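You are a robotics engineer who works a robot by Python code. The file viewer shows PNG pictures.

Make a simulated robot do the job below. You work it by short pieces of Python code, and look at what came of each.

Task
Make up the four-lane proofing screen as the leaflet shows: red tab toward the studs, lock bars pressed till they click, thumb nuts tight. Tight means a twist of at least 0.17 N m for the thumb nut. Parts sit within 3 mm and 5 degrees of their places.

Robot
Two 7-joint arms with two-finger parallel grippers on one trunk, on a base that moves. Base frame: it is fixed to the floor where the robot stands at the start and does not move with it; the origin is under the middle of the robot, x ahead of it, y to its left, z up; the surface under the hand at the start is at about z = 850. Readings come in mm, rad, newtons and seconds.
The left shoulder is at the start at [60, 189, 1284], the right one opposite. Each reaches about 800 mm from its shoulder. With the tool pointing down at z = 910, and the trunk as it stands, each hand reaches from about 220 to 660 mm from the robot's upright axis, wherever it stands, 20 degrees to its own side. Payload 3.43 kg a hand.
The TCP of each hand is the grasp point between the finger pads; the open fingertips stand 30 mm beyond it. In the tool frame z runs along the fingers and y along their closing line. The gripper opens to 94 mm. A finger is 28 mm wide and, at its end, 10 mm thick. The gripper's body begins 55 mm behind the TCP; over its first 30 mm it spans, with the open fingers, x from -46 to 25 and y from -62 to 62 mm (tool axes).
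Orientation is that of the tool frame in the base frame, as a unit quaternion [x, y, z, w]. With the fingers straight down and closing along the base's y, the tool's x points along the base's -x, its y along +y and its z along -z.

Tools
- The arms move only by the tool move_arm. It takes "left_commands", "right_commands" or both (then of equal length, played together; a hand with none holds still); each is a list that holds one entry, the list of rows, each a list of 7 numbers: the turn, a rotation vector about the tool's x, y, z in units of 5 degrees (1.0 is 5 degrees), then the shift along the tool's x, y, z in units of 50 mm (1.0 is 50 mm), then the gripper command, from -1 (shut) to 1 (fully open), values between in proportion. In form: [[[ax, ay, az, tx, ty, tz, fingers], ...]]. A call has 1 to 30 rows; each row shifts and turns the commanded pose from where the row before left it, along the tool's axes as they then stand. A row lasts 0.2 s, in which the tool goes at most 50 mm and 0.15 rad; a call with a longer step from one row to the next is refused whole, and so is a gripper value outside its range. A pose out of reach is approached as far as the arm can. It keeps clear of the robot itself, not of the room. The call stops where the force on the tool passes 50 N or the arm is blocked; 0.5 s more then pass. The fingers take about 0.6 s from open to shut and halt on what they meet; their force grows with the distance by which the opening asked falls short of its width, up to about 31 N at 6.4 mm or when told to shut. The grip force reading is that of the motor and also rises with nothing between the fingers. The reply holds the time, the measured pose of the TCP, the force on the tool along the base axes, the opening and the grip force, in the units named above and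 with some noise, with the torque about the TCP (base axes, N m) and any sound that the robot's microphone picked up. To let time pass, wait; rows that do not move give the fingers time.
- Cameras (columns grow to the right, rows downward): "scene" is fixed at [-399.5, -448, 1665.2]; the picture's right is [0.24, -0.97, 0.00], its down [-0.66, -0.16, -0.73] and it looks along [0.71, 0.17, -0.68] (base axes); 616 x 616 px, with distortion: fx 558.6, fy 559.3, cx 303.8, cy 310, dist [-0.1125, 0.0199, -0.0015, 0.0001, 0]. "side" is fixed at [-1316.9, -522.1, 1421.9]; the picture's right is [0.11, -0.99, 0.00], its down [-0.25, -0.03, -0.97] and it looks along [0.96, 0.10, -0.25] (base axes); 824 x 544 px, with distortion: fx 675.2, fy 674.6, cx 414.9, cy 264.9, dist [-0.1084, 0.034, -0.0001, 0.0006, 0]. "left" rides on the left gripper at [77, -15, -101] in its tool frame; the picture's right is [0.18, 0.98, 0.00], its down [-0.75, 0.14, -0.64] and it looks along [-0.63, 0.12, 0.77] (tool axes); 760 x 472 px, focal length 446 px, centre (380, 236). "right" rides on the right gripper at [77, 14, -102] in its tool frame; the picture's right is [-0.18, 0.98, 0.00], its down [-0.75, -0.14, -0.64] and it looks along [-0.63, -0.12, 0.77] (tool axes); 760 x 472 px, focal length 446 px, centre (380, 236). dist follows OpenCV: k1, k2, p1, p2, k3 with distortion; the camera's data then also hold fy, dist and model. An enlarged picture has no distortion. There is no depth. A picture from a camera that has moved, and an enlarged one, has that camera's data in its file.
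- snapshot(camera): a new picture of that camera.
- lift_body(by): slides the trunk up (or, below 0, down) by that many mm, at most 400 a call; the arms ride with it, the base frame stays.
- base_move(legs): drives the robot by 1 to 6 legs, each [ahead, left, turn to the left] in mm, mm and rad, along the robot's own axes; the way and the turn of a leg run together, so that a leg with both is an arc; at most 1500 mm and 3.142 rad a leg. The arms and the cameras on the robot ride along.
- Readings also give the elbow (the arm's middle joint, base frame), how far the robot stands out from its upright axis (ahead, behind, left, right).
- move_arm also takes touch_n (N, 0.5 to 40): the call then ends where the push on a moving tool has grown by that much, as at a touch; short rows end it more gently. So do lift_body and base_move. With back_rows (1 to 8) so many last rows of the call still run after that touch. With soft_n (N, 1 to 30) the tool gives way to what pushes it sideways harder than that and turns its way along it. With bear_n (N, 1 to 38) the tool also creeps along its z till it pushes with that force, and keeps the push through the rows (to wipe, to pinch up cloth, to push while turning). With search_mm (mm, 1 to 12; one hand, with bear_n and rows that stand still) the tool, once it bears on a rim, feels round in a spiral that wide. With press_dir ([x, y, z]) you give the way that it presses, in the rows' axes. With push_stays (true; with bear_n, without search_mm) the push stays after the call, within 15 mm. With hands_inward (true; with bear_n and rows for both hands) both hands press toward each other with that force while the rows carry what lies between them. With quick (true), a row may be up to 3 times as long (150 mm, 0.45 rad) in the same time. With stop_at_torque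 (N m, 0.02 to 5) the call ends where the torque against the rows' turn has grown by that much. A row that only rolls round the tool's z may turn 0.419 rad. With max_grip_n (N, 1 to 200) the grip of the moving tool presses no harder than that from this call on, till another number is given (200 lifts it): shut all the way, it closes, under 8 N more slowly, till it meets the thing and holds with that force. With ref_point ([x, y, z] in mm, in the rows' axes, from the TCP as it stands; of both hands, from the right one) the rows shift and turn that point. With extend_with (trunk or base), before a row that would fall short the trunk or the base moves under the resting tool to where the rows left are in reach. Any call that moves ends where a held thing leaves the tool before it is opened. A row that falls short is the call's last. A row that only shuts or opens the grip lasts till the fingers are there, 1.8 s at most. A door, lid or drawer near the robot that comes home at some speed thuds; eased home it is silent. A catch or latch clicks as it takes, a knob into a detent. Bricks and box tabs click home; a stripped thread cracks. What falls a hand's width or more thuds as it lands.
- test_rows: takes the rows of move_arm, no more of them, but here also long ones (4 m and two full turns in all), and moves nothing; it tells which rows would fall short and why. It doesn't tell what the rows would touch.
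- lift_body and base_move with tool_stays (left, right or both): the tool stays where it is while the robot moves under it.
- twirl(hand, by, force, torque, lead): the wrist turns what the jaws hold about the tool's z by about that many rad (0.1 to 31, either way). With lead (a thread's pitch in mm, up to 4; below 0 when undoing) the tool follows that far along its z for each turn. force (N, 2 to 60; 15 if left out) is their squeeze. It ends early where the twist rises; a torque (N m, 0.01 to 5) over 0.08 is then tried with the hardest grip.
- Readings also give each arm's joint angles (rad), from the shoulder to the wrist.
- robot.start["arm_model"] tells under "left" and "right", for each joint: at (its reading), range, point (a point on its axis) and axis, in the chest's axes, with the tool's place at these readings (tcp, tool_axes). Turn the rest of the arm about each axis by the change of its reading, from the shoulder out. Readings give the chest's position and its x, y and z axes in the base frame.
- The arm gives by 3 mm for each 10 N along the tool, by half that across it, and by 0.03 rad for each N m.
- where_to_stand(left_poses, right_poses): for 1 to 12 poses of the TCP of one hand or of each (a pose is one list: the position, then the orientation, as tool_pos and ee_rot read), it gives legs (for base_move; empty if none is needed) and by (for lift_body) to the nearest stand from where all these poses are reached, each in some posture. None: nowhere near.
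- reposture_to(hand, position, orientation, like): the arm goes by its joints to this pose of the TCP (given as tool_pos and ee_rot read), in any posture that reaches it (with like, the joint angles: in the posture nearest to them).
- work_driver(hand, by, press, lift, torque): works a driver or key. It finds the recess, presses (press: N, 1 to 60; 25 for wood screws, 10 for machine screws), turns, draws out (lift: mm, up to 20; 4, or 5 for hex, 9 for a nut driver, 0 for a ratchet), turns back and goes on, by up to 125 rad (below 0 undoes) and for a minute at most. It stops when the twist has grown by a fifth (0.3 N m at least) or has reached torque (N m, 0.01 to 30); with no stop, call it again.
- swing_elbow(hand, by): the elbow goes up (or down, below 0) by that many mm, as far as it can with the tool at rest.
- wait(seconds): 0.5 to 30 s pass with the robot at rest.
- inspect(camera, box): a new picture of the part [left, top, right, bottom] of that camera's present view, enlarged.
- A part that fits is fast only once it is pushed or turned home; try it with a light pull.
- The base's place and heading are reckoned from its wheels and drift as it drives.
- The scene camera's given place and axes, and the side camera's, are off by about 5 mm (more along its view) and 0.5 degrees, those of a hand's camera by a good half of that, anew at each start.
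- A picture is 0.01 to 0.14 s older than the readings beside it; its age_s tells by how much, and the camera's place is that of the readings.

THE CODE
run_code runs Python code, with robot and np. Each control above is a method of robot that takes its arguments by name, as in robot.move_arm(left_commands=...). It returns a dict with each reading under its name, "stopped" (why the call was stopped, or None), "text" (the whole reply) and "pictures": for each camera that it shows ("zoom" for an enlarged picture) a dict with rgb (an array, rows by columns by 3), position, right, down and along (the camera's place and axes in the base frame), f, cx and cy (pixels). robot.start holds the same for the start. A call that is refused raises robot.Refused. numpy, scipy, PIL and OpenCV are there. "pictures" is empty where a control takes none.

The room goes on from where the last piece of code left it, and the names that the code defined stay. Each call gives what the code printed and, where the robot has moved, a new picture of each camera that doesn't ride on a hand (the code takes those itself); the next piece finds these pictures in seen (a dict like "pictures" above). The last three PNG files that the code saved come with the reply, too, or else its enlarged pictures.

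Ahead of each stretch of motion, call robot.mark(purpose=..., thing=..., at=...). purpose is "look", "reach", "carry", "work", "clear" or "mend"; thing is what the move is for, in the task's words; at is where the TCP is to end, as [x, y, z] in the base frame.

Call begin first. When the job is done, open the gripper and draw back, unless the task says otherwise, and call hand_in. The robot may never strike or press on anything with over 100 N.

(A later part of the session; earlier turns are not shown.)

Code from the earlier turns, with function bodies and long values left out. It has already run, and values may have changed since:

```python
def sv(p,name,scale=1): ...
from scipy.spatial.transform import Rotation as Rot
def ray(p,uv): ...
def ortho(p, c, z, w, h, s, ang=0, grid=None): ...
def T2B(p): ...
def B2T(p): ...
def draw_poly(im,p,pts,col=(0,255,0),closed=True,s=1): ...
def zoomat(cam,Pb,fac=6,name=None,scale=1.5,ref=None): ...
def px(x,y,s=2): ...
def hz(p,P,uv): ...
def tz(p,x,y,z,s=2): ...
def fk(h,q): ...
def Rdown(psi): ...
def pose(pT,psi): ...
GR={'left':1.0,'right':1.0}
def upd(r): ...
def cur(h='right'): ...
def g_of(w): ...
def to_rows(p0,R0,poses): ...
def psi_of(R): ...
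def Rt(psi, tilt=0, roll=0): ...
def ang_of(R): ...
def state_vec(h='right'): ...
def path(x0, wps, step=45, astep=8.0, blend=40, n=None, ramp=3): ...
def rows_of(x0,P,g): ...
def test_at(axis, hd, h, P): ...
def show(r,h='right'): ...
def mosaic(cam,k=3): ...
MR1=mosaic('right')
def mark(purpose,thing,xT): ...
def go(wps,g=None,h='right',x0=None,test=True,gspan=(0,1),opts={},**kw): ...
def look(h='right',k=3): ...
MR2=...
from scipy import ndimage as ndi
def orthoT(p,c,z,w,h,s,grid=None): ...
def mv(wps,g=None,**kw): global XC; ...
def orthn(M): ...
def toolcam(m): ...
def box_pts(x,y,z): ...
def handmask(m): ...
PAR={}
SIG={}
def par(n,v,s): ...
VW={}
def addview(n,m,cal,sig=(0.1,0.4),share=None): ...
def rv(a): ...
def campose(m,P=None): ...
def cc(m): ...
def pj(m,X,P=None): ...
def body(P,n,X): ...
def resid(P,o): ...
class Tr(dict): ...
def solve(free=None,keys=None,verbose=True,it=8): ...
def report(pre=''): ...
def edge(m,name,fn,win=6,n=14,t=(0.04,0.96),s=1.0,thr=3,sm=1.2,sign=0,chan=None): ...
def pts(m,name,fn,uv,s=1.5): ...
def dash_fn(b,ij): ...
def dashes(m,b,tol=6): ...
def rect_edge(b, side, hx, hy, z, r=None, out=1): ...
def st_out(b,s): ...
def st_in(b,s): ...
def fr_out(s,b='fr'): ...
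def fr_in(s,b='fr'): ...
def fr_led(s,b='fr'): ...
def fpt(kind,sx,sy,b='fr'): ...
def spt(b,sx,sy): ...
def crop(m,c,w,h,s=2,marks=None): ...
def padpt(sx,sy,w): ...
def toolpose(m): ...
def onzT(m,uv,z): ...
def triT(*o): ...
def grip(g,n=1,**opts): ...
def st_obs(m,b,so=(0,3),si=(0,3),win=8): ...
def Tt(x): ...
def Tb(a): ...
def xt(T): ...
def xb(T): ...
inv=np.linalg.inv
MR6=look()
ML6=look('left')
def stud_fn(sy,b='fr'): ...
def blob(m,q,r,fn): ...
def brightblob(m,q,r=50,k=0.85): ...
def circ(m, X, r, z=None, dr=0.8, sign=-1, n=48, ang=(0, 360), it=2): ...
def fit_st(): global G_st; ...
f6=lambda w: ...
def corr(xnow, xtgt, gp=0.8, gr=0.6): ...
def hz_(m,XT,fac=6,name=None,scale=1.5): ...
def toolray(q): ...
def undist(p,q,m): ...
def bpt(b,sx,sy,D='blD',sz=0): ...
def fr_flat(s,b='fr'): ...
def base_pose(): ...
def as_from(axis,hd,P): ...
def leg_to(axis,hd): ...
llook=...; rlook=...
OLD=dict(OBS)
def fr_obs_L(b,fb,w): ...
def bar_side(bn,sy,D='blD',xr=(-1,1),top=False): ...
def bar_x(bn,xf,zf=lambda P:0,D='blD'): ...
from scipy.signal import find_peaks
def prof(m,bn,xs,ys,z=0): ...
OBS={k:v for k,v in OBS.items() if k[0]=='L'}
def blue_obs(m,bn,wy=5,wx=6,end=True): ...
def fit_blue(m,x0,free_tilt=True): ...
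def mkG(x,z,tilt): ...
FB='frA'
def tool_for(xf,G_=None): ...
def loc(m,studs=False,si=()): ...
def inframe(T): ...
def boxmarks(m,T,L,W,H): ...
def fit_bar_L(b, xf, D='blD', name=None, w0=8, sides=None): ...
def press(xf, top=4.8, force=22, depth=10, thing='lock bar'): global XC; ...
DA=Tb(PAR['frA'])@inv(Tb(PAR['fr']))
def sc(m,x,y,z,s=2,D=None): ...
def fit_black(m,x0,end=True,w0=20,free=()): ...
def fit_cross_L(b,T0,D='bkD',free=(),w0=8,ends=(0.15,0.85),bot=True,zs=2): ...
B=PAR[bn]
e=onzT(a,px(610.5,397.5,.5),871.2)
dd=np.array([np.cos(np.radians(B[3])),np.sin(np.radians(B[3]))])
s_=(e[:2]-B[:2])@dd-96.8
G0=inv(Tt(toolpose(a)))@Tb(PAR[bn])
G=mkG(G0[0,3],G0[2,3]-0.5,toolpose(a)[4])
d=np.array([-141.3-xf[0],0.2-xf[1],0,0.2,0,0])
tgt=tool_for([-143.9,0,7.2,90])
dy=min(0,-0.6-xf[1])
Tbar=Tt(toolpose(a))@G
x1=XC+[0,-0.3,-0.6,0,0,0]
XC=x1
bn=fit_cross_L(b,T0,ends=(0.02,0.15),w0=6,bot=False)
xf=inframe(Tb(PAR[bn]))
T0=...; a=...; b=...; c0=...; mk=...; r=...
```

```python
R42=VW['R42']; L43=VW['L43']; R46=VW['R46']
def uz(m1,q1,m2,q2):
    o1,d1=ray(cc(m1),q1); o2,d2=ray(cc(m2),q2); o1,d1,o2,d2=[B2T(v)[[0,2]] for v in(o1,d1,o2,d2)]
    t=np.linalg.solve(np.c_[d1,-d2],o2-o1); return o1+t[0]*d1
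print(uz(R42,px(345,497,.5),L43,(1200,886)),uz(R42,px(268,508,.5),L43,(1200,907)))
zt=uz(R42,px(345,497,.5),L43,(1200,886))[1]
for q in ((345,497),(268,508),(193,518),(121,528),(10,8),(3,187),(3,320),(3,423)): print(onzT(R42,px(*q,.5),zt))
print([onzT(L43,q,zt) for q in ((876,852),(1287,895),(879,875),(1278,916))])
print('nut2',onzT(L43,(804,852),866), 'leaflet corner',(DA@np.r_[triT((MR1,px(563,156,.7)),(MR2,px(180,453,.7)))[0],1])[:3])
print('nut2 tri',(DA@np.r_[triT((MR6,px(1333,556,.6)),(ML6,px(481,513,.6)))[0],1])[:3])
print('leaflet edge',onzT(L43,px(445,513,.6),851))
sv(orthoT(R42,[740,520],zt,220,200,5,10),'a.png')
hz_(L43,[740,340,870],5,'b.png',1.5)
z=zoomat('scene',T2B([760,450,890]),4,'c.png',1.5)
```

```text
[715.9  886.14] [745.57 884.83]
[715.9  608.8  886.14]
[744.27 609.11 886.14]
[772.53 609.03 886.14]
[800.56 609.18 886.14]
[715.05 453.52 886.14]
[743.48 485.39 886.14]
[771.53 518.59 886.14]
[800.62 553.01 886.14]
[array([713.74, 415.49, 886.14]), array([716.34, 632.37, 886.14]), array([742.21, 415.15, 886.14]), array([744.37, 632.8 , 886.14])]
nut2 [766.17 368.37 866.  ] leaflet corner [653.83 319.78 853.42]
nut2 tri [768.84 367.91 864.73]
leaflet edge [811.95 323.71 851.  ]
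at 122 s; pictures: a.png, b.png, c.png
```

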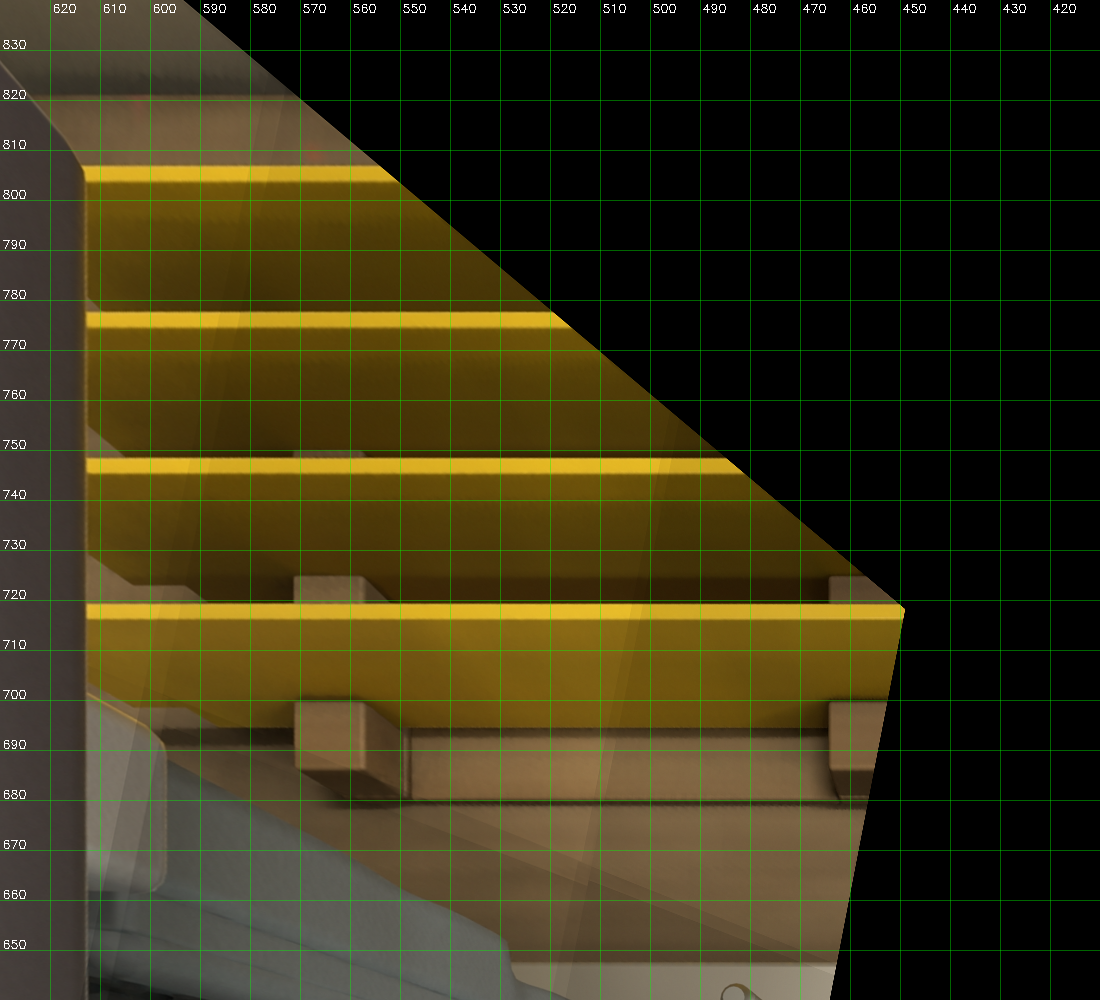

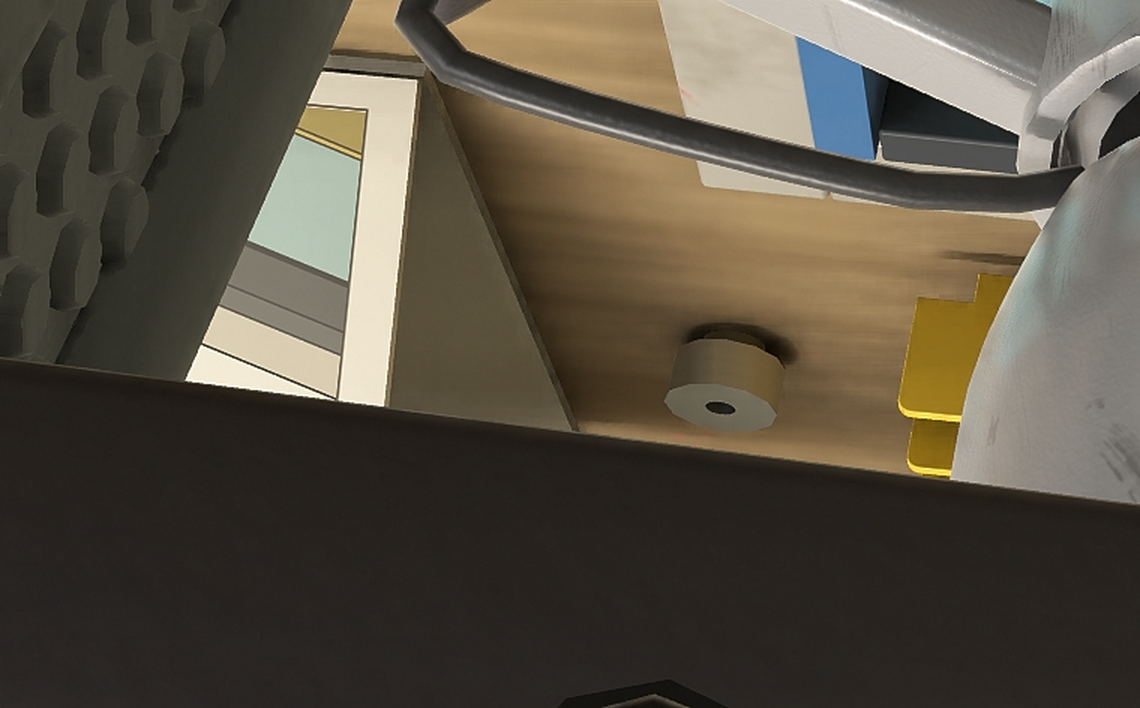

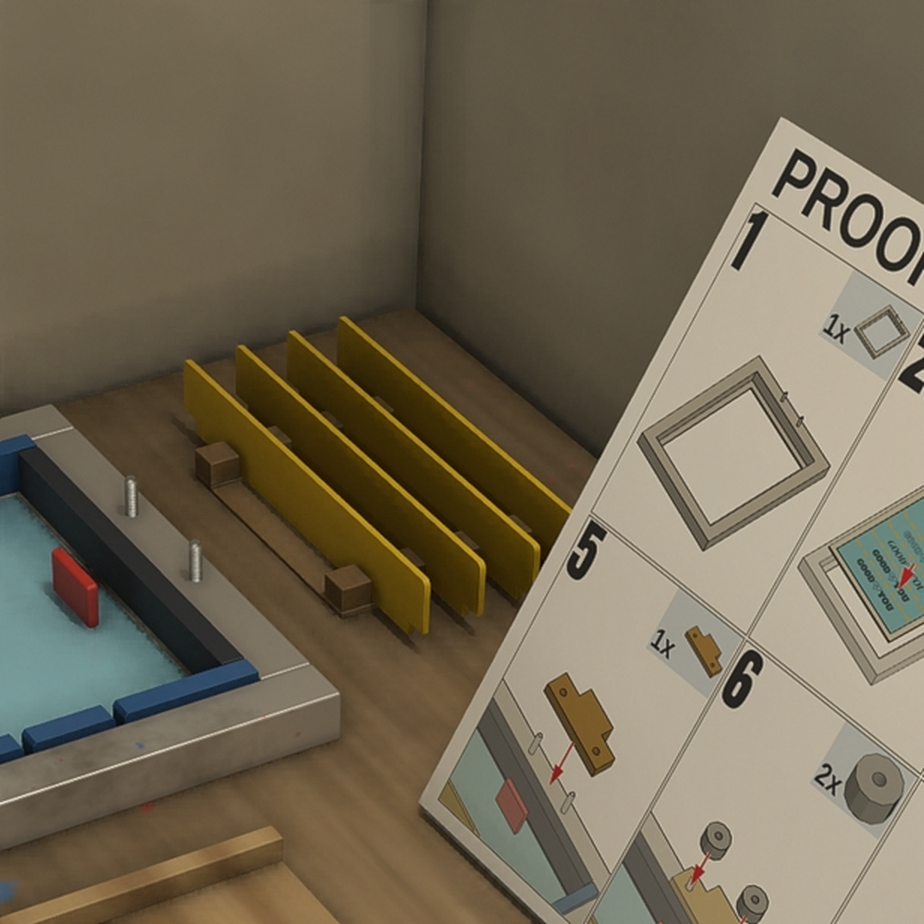

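```python
def orthoT(p,c,z,w,h,s,grid=None): return ortho(cc(p),T2B([c[0],c[1],0])[:2],z,w,h,s,-47,grid)
xl=state_vec('left'); print(xl,base_pose())
def test2(axis,hd,way,xl1):
    return robot.test_rows(right_commands=[rows_of(state_vec(),[state_vec()+[100,0,70,0,0,0]]+as_from(axis,hd,way),1)],left_commands=[rows_of(xl,[xl]+as_from(axis,hd,[xl1]*len(way)),1)])['text']
for S,tilt,xl1 in (((310,285),0,xl),((310,285),0,[235,525,1150,-5,14,0]),((320,280),0,[250,525,1160,-5,12,0]),((295,250),12,xl),((300,235),12,xl),((295,250),12,[215,520,1130,-5,15,0])):
    hd=np.degrees(np.arctan2(24-S[1],380-S[0]))+125; ax=np.array(S)-Rot.from_euler('z',hd,degrees=True).as_matrix()[:2,:2]@[60,-189]
    way=[[715,524,960,90,tilt],[799,524,950,90,tilt],[799,524,900,90,tilt],[394,514,950,90,tilt],[394,514,900,90,tilt],[520,300,980,0],[546,-18,900,-90],[380,24,960,-90],[380,24,885,-90]]
    print(S,tilt,round(hd),ax,test2(ax,hd,way,f6(xl1))[:260])
```

```text
[ 177.12  515.9  1110.5    -4.69   18.      0.23] (array([ 55.77, 248.67,   0.  ]), np.float64(47.80214091318316))
(310, 285) 0 50 [126.63 360.48] left hand would fall short: row 2, 3, 4, 5, 6, 7, 8, 9, 10 (row 2: the arm would meet the robot's body; short by 90.0 mm and 0.017 rad; no clear posture reaches the last pose from here; it does with the base -100.0 mm ahead and 0.0 to the left; with extend_wit
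(310, 285) 0 50 [126.63 360.48] left hand would fall short: row 2, 3, 4, 5, 6, 7, 8, 9, 10 (row 2: the arm would meet the robot's body; short by 41.0 mm and 0.035 rad; the last pose is in reach with the trunk moved by -150.0 mm; with extend_with the robot looks for a place from which the row
(320, 280) 0 48 [139.13 361.28] left hand would fall short: row 2, 3, 4, 5, 6, 7, 8, 9, 10 (row 2: the arm would meet the robot's body; short by 38.0 mm and 0.035 rad; the last pose is in reach with the trunk moved by -50.0 mm; with extend_with the robot looks for a place from which the rows
(295, 250) 12 56 [105.14 307.23] left hand would fall short: row 2, 3, 4, 5, 6, 7, 8, 9, 10 (row 2: the arm would meet the robot's body; short by 25.0 mm and 0.035 rad; no clear posture reaches the last pose from here; it does with the base -71.0 mm ahead and 71.0 to the left; with extend_wit
(300, 235) 12 56 [109.99 291.73] left hand would fall short: row 2, 3, 4, 5, 6, 7, 8, 9, 10 (row 2: the arm would meet the robot's body; short by 10.0 mm and 0.017 rad; no clear posture reaches the last pose from here; it does with the base -71.0 mm ahead and 71.0 to the left; it does with th
(295, 250) 12 56 [105.14 307.23] right hand would fall short: row 8 (row 8: joint 5 at its end (1 is at the shoulder); short by 28.0 mm and 0.14 rad; another posture of the arm reaches the last pose; with extend_with the robot looks for a place from which the rows are in reach)
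at 122 s; pictures: scene, side
```

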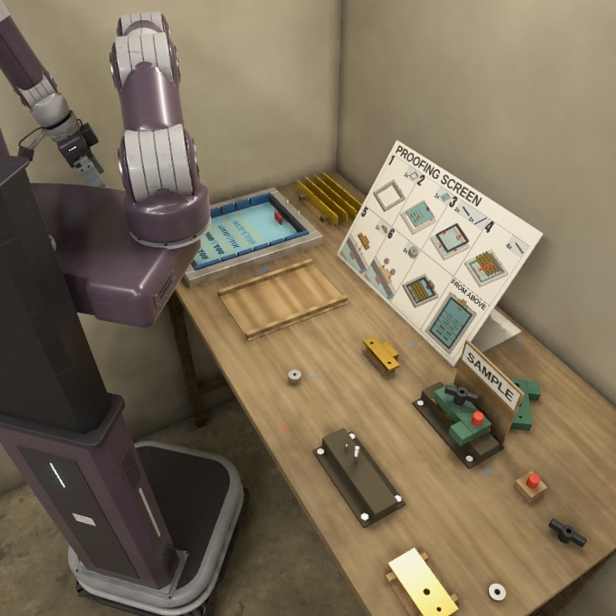

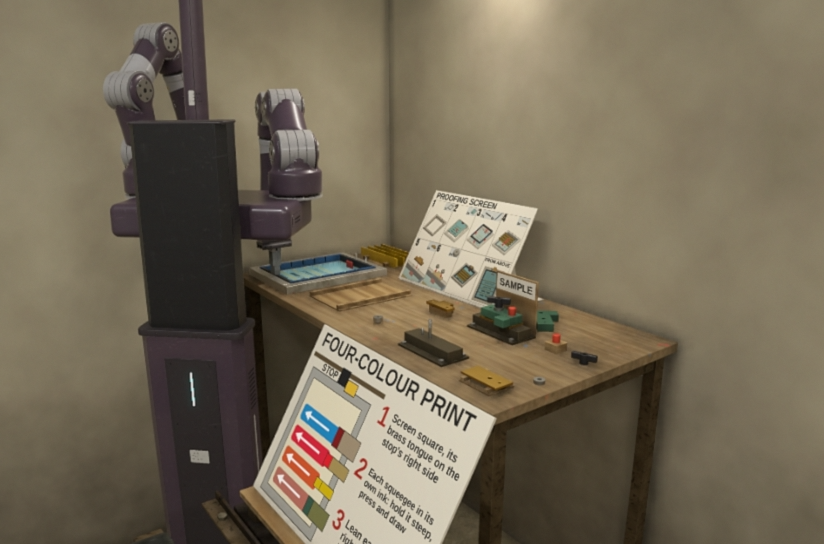

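```python
axB=np.array([137,258.]); hB=73
way=[[615,520,975,90],[715,524,960,90],[799,524,950,90],[799,524,895,90],[394,514,950,90],[394,514,895,90],[640,514,950,90]]
t=test2(axB,hB,way,xl); print(t,leg_to(axB,hB))
assert 'every row' in t
XC=toolpose(a)
mark('reach','first divider',[714,524,900])
r=mv([[XC[0],XC[1],960,90],[612,520,965,90]],g=g_of(24),gspan=(0.25,0.8),blend=40,step=40)
r=show(robot.base_move(legs=[leg_to(axB,hB)],tool_stays='both')); print(base_pose(),state_vec('left'),r['right_joint angles'])
a=rlook(); b=llook(); sv(a,'a.png',0.5); sv(b,'b.png',0.5)
```

```text
every row is in reach [48.626876876776116, -66.55190795364815, 0.4397856055185256]
stop: None | x [612.58 520.98 965.8   90.18   0.04  -0.11] w 23.7 gf 0.0 F [0.05 0.5  1.2 ] M [0.02 0.01 0.  ] t 124.9
   right joints allow a turn about the tool's z of: [3.84, -2.094]
   meas-cmd [ 0.58  0.98  0.8   0.18  0.04 -0.11]
stop: None | x [612.81 520.5  965.6   90.07  -0.02  -0.26] w 23.7 gf 0.1 F [ 0.21 -0.06  0.7 ] M [0.   0.   0.01] t 129.2
(array([138.95, 255.6 ,   0.  ]), np.float64(72.84039656040014)) [ 179.91  515.07 1111.     -4.64   18.12   -0.07] [0.511, 0.726, 0.496, 1.62, 0.007, 0.302, -0.819]
at 129 s; pictures: scene, side, a.png, b.png
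```

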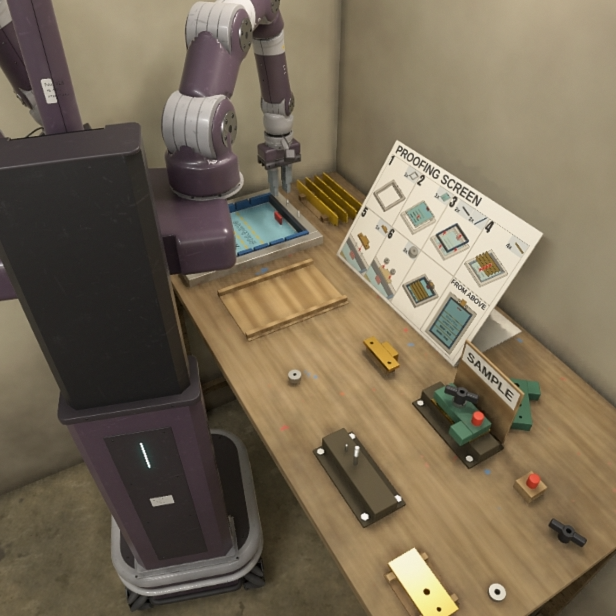

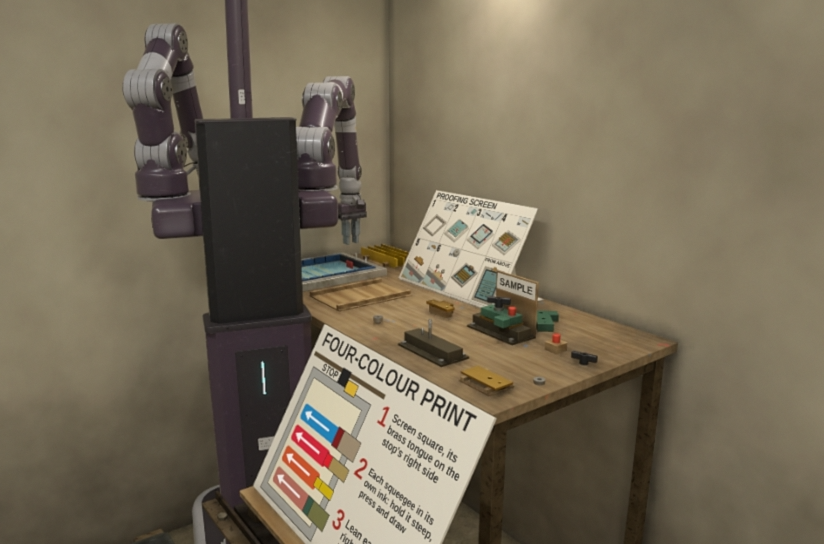

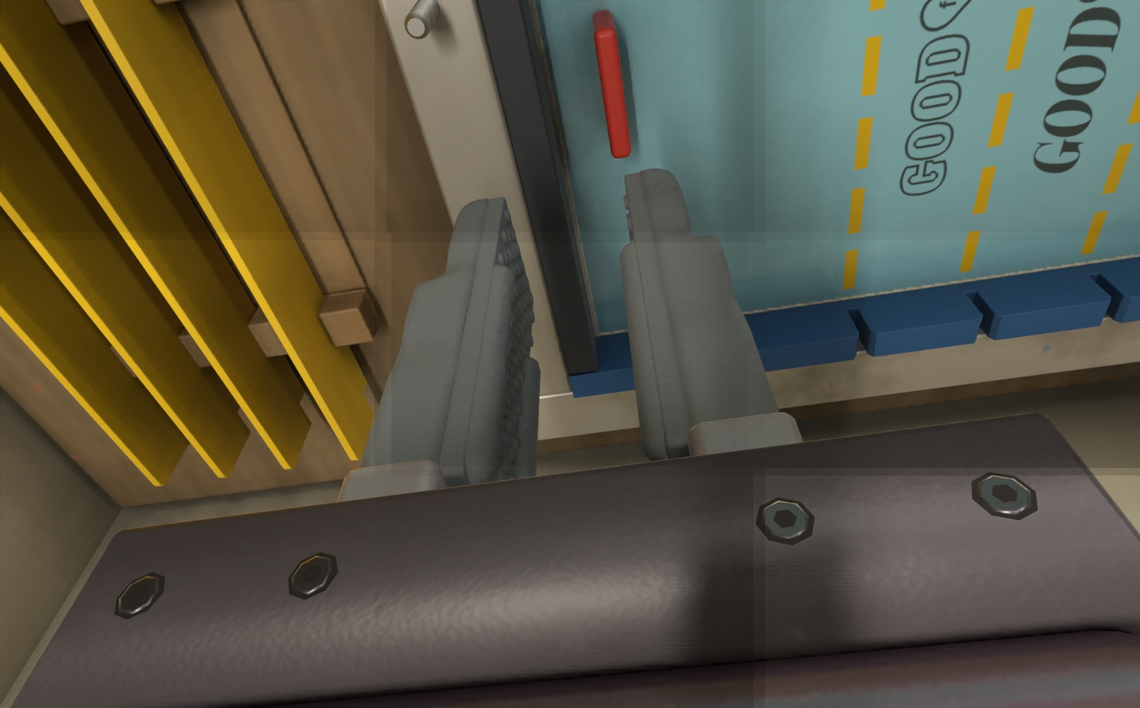

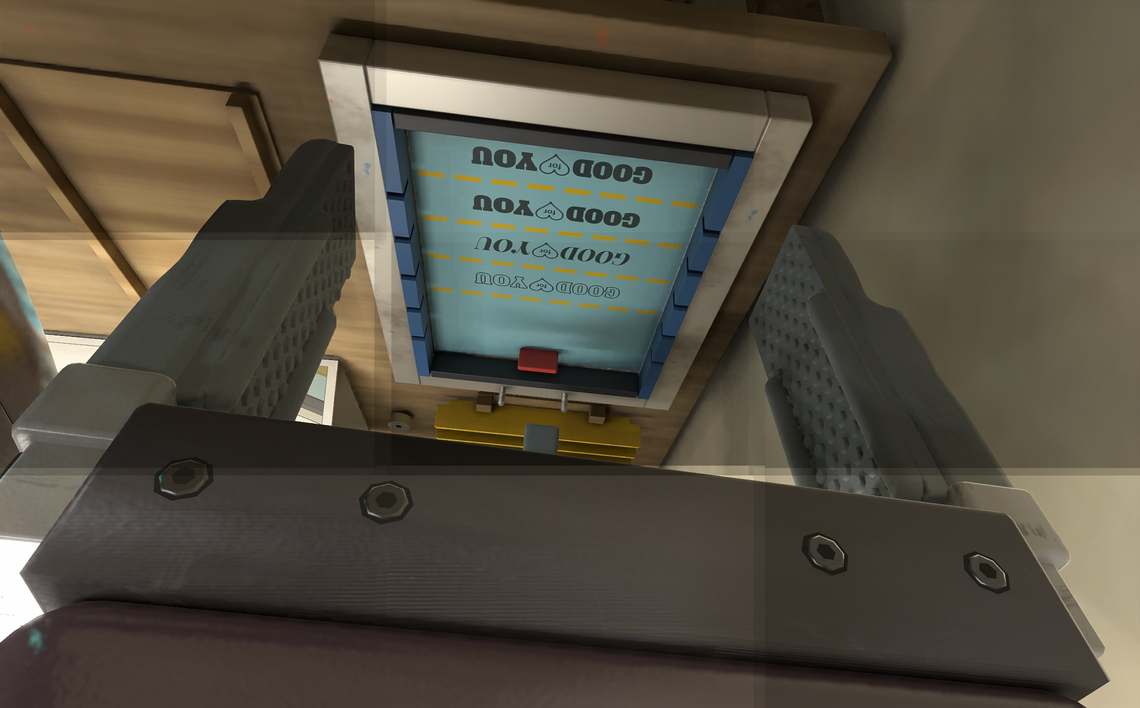

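```python
OLD.update(OBS); OBS.clear()
par('frB',PAR['frA'].copy(),[8,8,0.6,1]); par('stB',PAR['stA'].copy(),[8,8,0.6,1]); FB='frB'; SB='stB'
for k,sx,sy,x_,y_ in (('o',-1,-1,319,59),('o',-1,1,813,122),('o',1,1,669,410),('o',1,-1,394,381)): pts(b,'p%s%d%d'%(k,sx,sy),fpt(k,sx,sy,FB),px(x_,y_,.5),6)
solve(free=['frB']); PAR['stB'][:]=xb(Tb(PAR['frB'])@inv(Tb(PAR['frA']))@Tb(PAR['stA']))[:4]
for i in range(3):
    w=8 if i==0 else 4
    dashes(b,SB); dashes(a,SB); fr_obs_L(b,FB,w)
    c,X,r_,e=circ(a,stud_fn(-1,FB)(PAR),2.02,dr=1.0,it=3)
    if i and e<0.06: pts(a,'stud-1',stud_fn(-1,FB),c,0.7)
    solve(free=[FB,SB,a['vp'],b['vp']],verbose=i==2)
print(inframe(Tb(PAR[SB])),r_,e,toolpose(a)); RB0,LB0=a,b
for sg in(1,-1):
    par('tmp',xb(Tb(PAR[FB])@Tb([0,sg*104,3.6,0]))[:4],1)
    for m in (a,b):
        xs=np.arange(-155,155,0.05); p,bad=prof(m,'tmp',xs,np.arange(-2,2,0.2)); g=ndi.gaussian_filter1d(p.mean(1)[:,2],4,order=1)*20
        i,_=find_peaks(np.abs(g),height=12); print(sg,m['name'],[(round(float(xs[j]),1),int(g[j])) for j in i if not bad[j].any()])
print([onzT(a,px(*q,.5),887) for q in ((357,460),(289,469),(223,477),(160,486),(85,3),(2,55),(2,197),(2,315))])
sv(crop(b,(1080,870),500,160,3),'a.png'); sv(crop(a,(520,880),520,260,3),'b.png')
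```

```text
frB [478.65 511.9  873.07  -0.41] +- [1.24 1.05 0.58 0.31]
frB [480.23 512.56 873.1   -0.45] +- [0.53 0.56 0.36 0.07]
stB [479.75 513.04 854.04  -0.4 ] +- [0.53 0.55 0.34 0.07]
v_R61 [ 0.04 -0.08 -0.    0.39 -0.53 -0.16] +- [0.08 0.07 0.07 0.52 0.53 0.49]
v_L62 [ 0.05 -0.07 -0.01  0.39  0.58  0.21] +- [0.03 0.06 0.05 0.58 0.44 0.49]
[ -0.49   0.47 -19.06   0.05   0.     0.  ] 2.031169598927074 0.0031926226959528847 [612.09 521.17 963.51  89.95   0.19  -0.18]
1 R61 [(-45.6, -23), (-42.4, -44), (-38.8, 75), (-3.7, -29), (-0.8, -45), (1.8, 12), (3.2, 46), (38.3, -43), (40.8, -37), (44.5, 20), (45.1, 17), (149.1, -39), (150.1, 24)]
1 L62 [(-153.6, -83), (-148.9, 75), (-86.9, -84), (-83.6, 27), (-80.1, 40), (-45.0, -70), (-42.0, 21), (-38.0, 28), (-3.0, -60), (-0.4, 21), (3.9, 21), (39.0, -59), (41.4, 21), (80.9, -22), (83.1, 13), (149.5, 15)]
-1 R61 []
-1 L62 [(-153.7, -166), (-148.6, 117), (-86.6, -133), (-83.4, 39), (-79.8, 70), (-44.7, -104), (-41.8, 35), (-37.8, 50), (-2.8, -74), (-0.1, 27), (4.1, 45), (39.0, -71), (41.4, 25), (46.1, 35), (81.1, -74), (83.2, 30), (87.8, 33), (149.2, 15)]
[array([718.03, 627.84, 887.  ]), array([746.47, 627.66, 887.  ]), array([774.48, 627.05, 887.  ]), array([802.28, 627.24, 887.  ]), array([718.08, 462.55, 887.  ]), array([745.55, 469.12, 887.  ]), array([772.97, 502.7 , 887.  ]), array([802.78, 539.2 , 887.  ])]
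at 129 s; pictures: a.png, b.png
```

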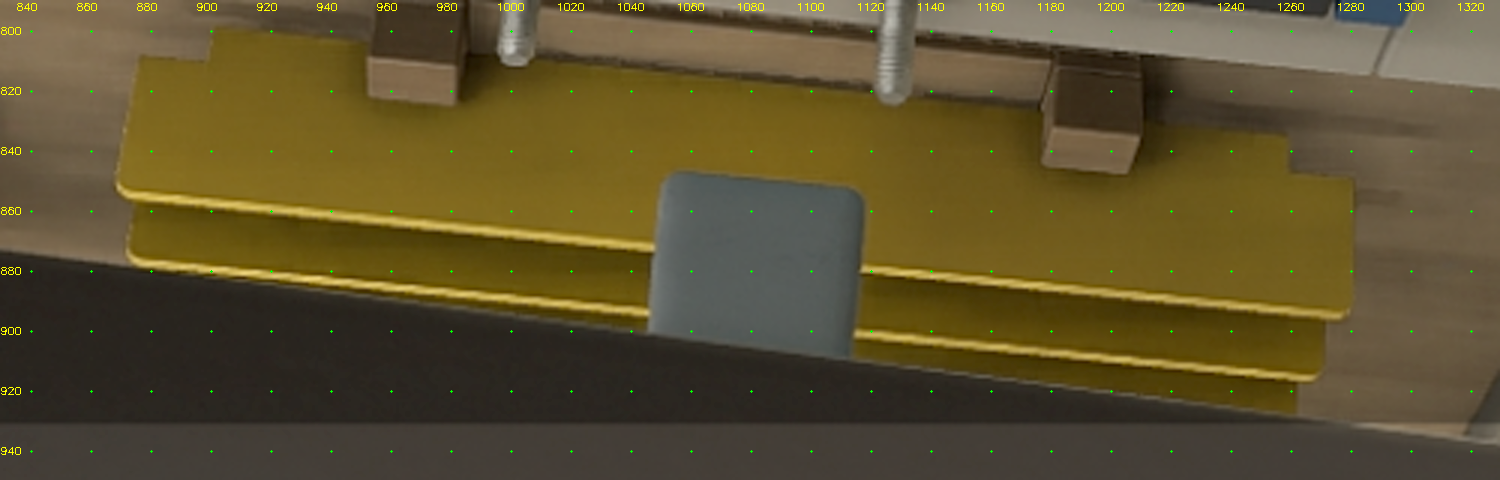

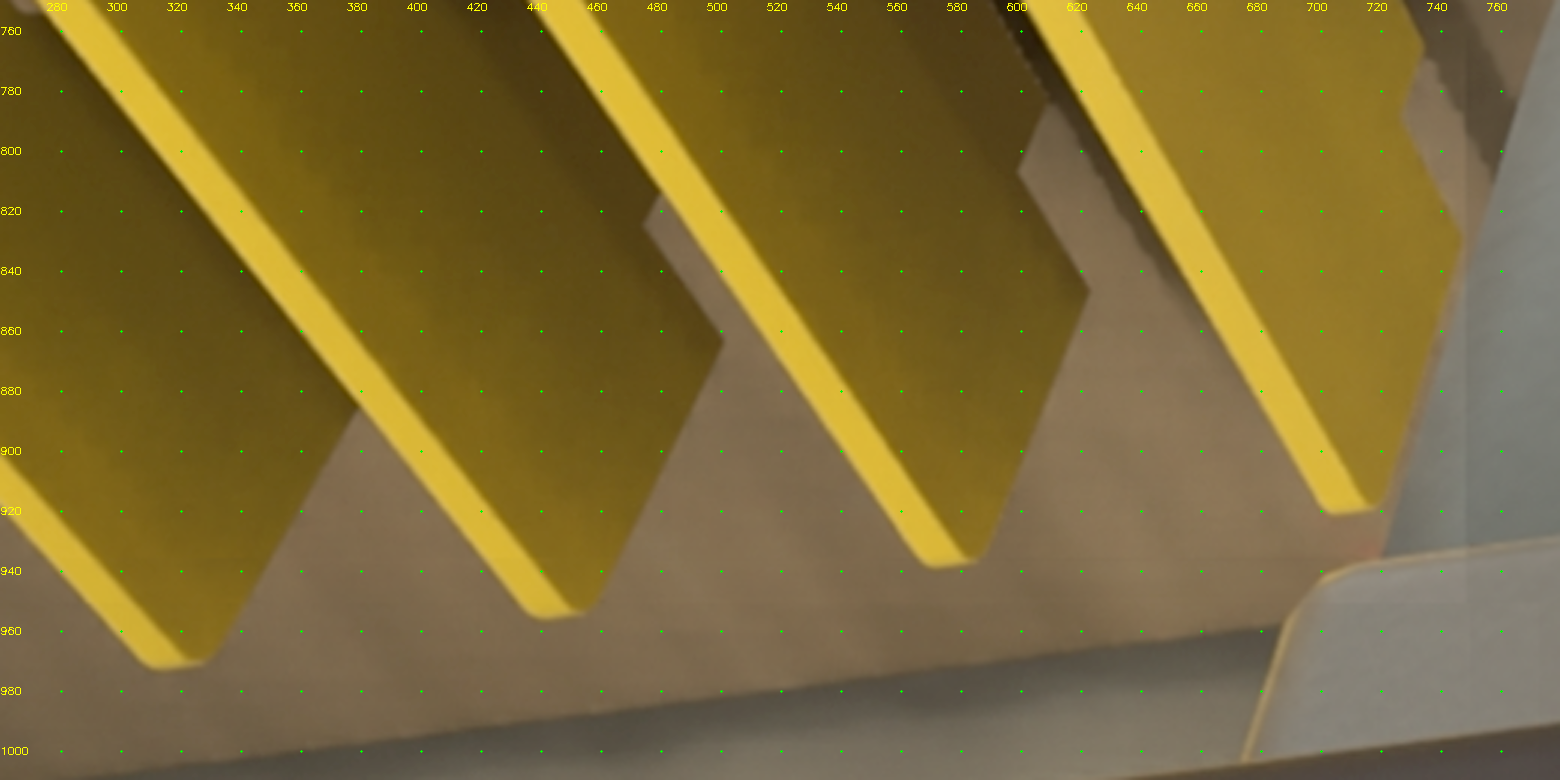

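```python
par('dvD',[217,3,34,193,7],[2,0.1,2,2,2])
for i in range(4): par('d%d'%i,[718+28*i,520,887,90,0,0],[4,4,2,1,1,0.05])
def dpt(bn,k,e,s=1): 
    def fn(P):
        D=P['dvD']; return body(P,bn,{'b':[e*D[3]/2,s*D[1]/2,-D[2]],'i':[e*D[3]/2,s*D[1]/2,D[4]-D[2]],'o':[e*D[0]/2,s*D[1]/2,D[4]-D[2]]}[k])
    return fn
for m,bn,L in ((b,'d0',[('b',-1,900.5,799.5),('i',-1,899,810.5),('o',-1,876,808.5),('b',1,1259.5,834.5),('i',1,1259.5,847),('o',1,1281.5,849.5)]),(a,'d0',[('b',1,734.5,765),('i',1,726,789),('o',1,748,830)]),(a,'d1',[('b',1,610,783),('i',1,598.5,807),('o',1,623,846.5)]),(a,'d2',[('i',1,473.5,824.5),('o',1,501,863.5)])):
    for k,e,x_,y_ in L: pts(m,'%s%s%d'%(bn,k,e),dpt(bn,k,e),(x_,y_),0.6)
def div_top(m,bn,wy=5,xr=(-95,95)):
    ys=np.arange(-1.5-wy,1.5+wy,0.03); E={1:[],-1:[]}
    for x0 in np.arange(*xr,6):
        p,bad=prof(m,bn,np.arange(x0,x0+5,0.3),ys); g=ndi.gaussian_filter1d(p.mean(0)[:,:2].sum(1)-p.mean(0)[:,2],5,order=1); i,j=g.argmax(),g.argmin()
        if not bad[:,i].any() and not bad[:,j].any() and 2.4<ys[j]-ys[i]<3.6: E[-1].append([x0+2.5,ys[i],0]); E[1].append([x0+2.5,ys[j],0])
    for sy in E:
        if E[sy]: OBS[m['name']+':'+bn+'t%d'%sy]=dict(kind='edge',view=m['name'],fn=bar_side(bn,sy,'dvD',top=True),uv=pj(m,body(PAR,bn,E[sy])),s=1)
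    return len(E[1])
for it in range(2):
    print([div_top(a,'d%d'%i) for i in range(4)])
    if it:
        for bn in('d0','d1'):
            for nm,xr in (('a',(-.9,-.25)),('b',(.3,.9))): edge(b,bn+nm,bar_side(bn,-1,'dvD',xr,top=True),win=2)
    solve(free=['dvD','d0','d1','d2','d3'],verbose=it==1)
report('R61:d'); report('L62:d')
```

```text
[21, 23, 17, 11]
[21, 23, 17, 11]
dvD [217.66   3.    33.51 193.54   7.37] +- [0.31 0.04 0.38 0.27 0.15]
d0 [718.52 520.97 886.38  89.43   0.01   0.04] +- [0.26 0.13 0.39 0.05 0.47 0.05]
d1 [746.49 520.42 886.48  89.43   0.26   0.  ] +- [1.04 1.15 1.23 0.06 0.53 0.05]
d2 [773.79 519.48 887.22  89.41   0.    -0.  ] +- [1.29 1.23 1.28 0.08 0.64 0.05]
d3 [802.05 520.   886.92  89.41   0.08  -0.  ] +- [1.94 4.   1.69 0.16 0.88 0.05]
  R61:dash n=20 mean -0.02 rms 0.28
  R61:d0b1 n=2 mean 0.12 rms 0.21
  R61:d0i1 n=2 mean 0.41 rms 0.41
  R61:d0o1 n=2 mean -0.20 rms 0.28
  R61:d1b1 n=2 mean -0.39 rms 0.42
  R61:d1i1 n=2 mean 0.15 rms 0.23
  R61:d1o1 n=2 mean 0.22 rms 0.23
  R61:d2i1 n=2 mean -0.01 rms 0.01
  R61:d2o1 n=2 mean 0.01 rms 0.03
  R61:d0t1 n=21 mean 0.06 rms 0.15
  R61:d0t-1 n=21 mean -0.05 rms 0.13
  R61:d1t1 n=23 mean -0.03 rms 0.09
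  R61:d1t-1 n=23 mean 0.03 rms 0.11
  R61:d2t1 n=17 mean -0.03 rms 0.09
  R61:d2t-1 n=17 mean 0.04 rms 0.13
  R61:d3t1 n=11 mean 0.03 rms 0.06
  R61:d3t-1 n=11 mean -0.03 rms 0.05
  L62:dash n=64 mean -0.01 rms 0.23
  L62:d0b-1 n=2 mean -0.51 rms 1.09
  L62:d0i-1 n=2 mean -0.21 rms 0.21
  L62:d0o-1 n=2 mean -0.29 rms 0.40
  L62:d0b1 n=2 mean -0.03 rms 0.36
  L62:d0i1 n=2 mean -0.24 rms 0.39
  L62:d0o1 n=2 mean -0.33 rms 0.37
at 129 s; pictures: none, as the robot has not moved
```

```python
def see_div(m,i):
    bn='e'+m['name']; par(bn,PAR['d%d'%i][:4].copy(),[5,0.01,0.01,0.15])
    for it in range(2): n=div_top(m,bn,wy=7 if it==0 else 2); solve(free=[bn],keys=[k for k in OBS if bn in k],verbose=False)
    G0=inv(Tt(toolpose(m)))@Tb(PAR[bn]); print('divider',n,PAR[bn],'in tool',G0[:3,3],toolpose(m)); assert n>=3
    return PAR[bn],G0
def pick_div(i):
    global XC,G,a
    a=rlook(); B,G0=see_div(a,i); assert abs(G0[1,3])<6
    tgt=f6([B[0],B[1],886.5+17,B[3]]); XC=corr(toolpose(a),tgt,0.85,0.6)
    r=mv([tgt+[0,0,17,0,0,0],tgt],g=g_of(16),gspan=(0,0.3),step=5,ramp=1,blend=3,opts=dict(touch_n=4))
    a=rlook(); B,G0=see_div(a,i); assert r['stopped'] is None and abs(G0[1,3])<3.5
    x1=XC-[G0[1,3]*0.8,0,0,0,0,0] if abs(G0[1,3])>0.7 else None
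    if x1 is not None: r=show(robot.move_arm(right_commands=[rows_of(XC,[x1,x1],[GR['right'],-1])])); XC=x1; GR['right']=-1
    else: r=grip(-1)
    assert 1<r['right_width']<4
    G=mkG(G0[0,3],G0[2,3],toolpose(a)[4])
XC=toolpose(a); B=PAR['d0']
r=mv([[B[0]-5,B[1],962,B[3]],[B[0],B[1],932,B[3]]],blend=25,step=35)
pick_div(0)
a=rlook(); sv(a,'a.png',0.4)
```

```text
stop: None | x [717.17 520.53 932.3   89.35  -0.21  -0.08] w 23.7 gf 0.2 F [-0.14 -0.15 -0.6 ] M [-0.01  0.01  0.02] t 130.8
   right joints allow a turn about the tool's z of: [3.84, -1.92]
   meas-cmd [-1.35 -0.44  0.3  -0.08 -0.21 -0.08]
divider 12 [718.25 520.97 886.38  89.43] in tool [-1.28 -0.48 46.5 ] [717.72 519.91 932.88  89.4   -0.26   0.04]
stop: None | x [718.54 521.71 903.    89.56   0.11   0.04] w 15.7 gf 0.0 F [-0.73  0.68  0.8 ] M [-0.01  0.04  0.04] t 132.6
   right joints allow a turn about the tool's z of: [3.84, -1.92]
   meas-cmd [ 0.29  0.74 -0.5   0.13  0.11  0.04]
divider 5 [718.96 520.97 886.38  89.48] in tool [ 0.81  1.   17.11] [719.93 521.72 903.5   89.5    0.18   0.14]
stop: None | x [717.43 519.2  902.5   89.56   0.15  -0.07] w 1.7 gf 30.6 F [-0.38  0.77  0.1 ] M [0.   0.   0.01] t 133.5
   right joints allow a turn about the tool's z of: [3.84, -1.92]
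at 134 s; pictures: scene, side, a.png
```

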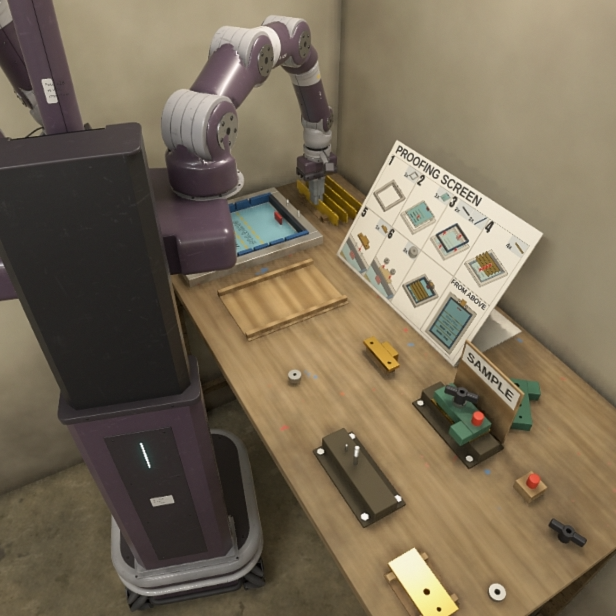

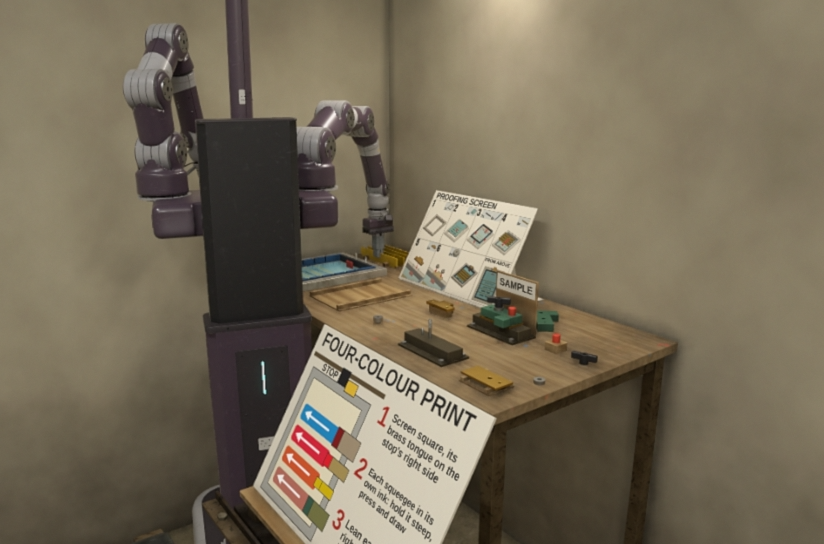

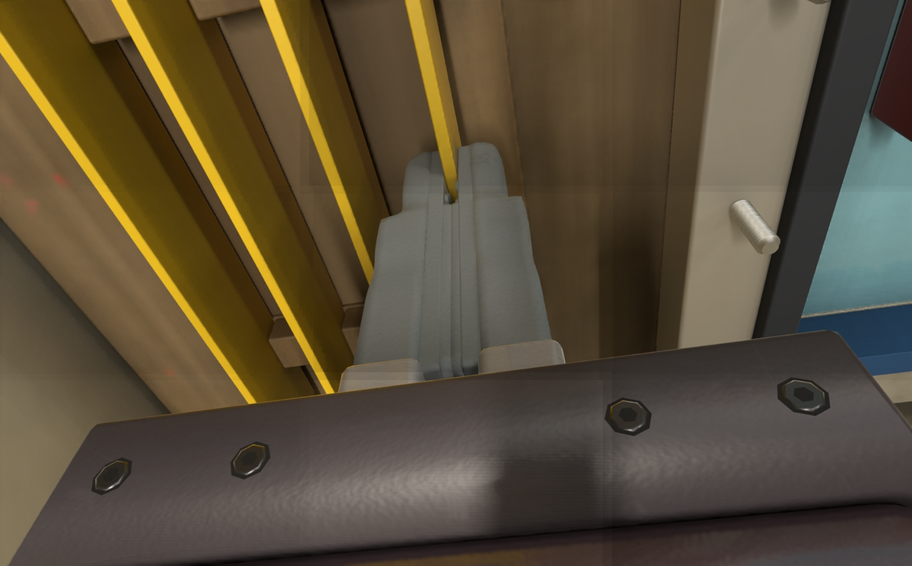

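```python
def divmarks(m,T):
    D=PAR['dvD']; X=np.array([[e*x/2,1.5,z] for e in(1,-1) for x,z in((D[3],-D[2]),(D[3],D[4]-D[2]),(D[0],D[4]-D[2]),(D[0],0))])
    return pj(m,X@T[:3,:3].T+T[:3,3])
def fit_div_L(b,T0):
    bn='x'+b['name']; par(bn,xb(T0),[0.1,3,2,0.05,0.05,0.5])
    def E(p,q): return lambda P,c: body(P,bn,np.array([p,q])*P['dvD'][:3]*[.5,.5,-1])
    for i in range(3):
        w=9 if i==0 else 3
        for e in(1,-1):
            edge(b,bn+'bot%d'%e,E([.2*e,1,1],[.8*e,1,1]),win=w,n=8)
            edge(b,bn+'end%d'%e,E([e,1,0],[e,1,1]),win=w,n=5,t=(.25,.6),s=0.5,chan=(.5,.5,-1))
        solve(free=[bn],keys=[k for k in OBS if bn in k],verbose=False)
    print([(k.split(bn)[-1],len(o['uv']),round(float(np.sqrt(np.mean(resid(PAR,o)**2))),1)) for k,o in OBS.items() if bn in k])
    print('L: divider in frame',inframe(Tb(PAR[bn]))); return bn
def carry_div(k,thing):
    global a,b,G,bn
    tgt=tool_for([42*k,0,44,90]); mark('carry',thing,tool_for([42*k,0,14.5,90]))
    up=XC.copy(); up[2]=972
    r=mv([up,tgt+[0,0,38,0,0,0],tgt],blend=30,step=35)
    a=rlook(); b=llook(); loc(a); SIG[b['vp']][:]=[0.12]*3+[2.5]*3
    for w in(8,4): fr_obs_L(b,FB,w); OBS.pop(b['name']+':fo0',None); solve(free=[b['vp']],keys=[k for k in OBS if OBS[k]['view']==b['name']],verbose=False)
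    T=Tt(toolpose(a))@G; print(toolpose(a),inframe(T)); bn=fit_div_L(b,T)
    mk=divmarks(b,Tb(PAR[bn])); sv(crop(b,mk.mean(0),900,320,1.6,mk),'a.png'); sv(a,'b.png',0.4)
carry_div(-2,'first divider')
```

```text
stop: None | x [396.11 515.69 934.    89.56  -0.    -0.  ] w 1.7 gf 30.5 F [-0.69 -0.59 -0.6 ] M [-0.02 -0.01  0.02] t 136.8
   right joints allow a turn about the tool's z of: [6.109, -5.585]
   meas-cmd [-0.13  1.71 -0.22  0.01 -0.18 -0.  ]
R66 dashes 13 corr [-0.03 -0.1   0.08  0.03 -0.33  1.37] [('dash', 0.3)]
[398.02 515.24 933.59  89.47   0.09   0.06] [-82.21   1.25  43.37  89.93  -0.06   0.09]
[('bot1', 8, 0.0), ('end1', 5, 1.4), ('bot-1', 8, 0.0), ('end-1', 5, 1.3)]
L: divider in frame [-81.99   0.92  45.04  89.92  -0.07   0.11]
at 137 s; pictures: scene, side, a.png, b.png
```

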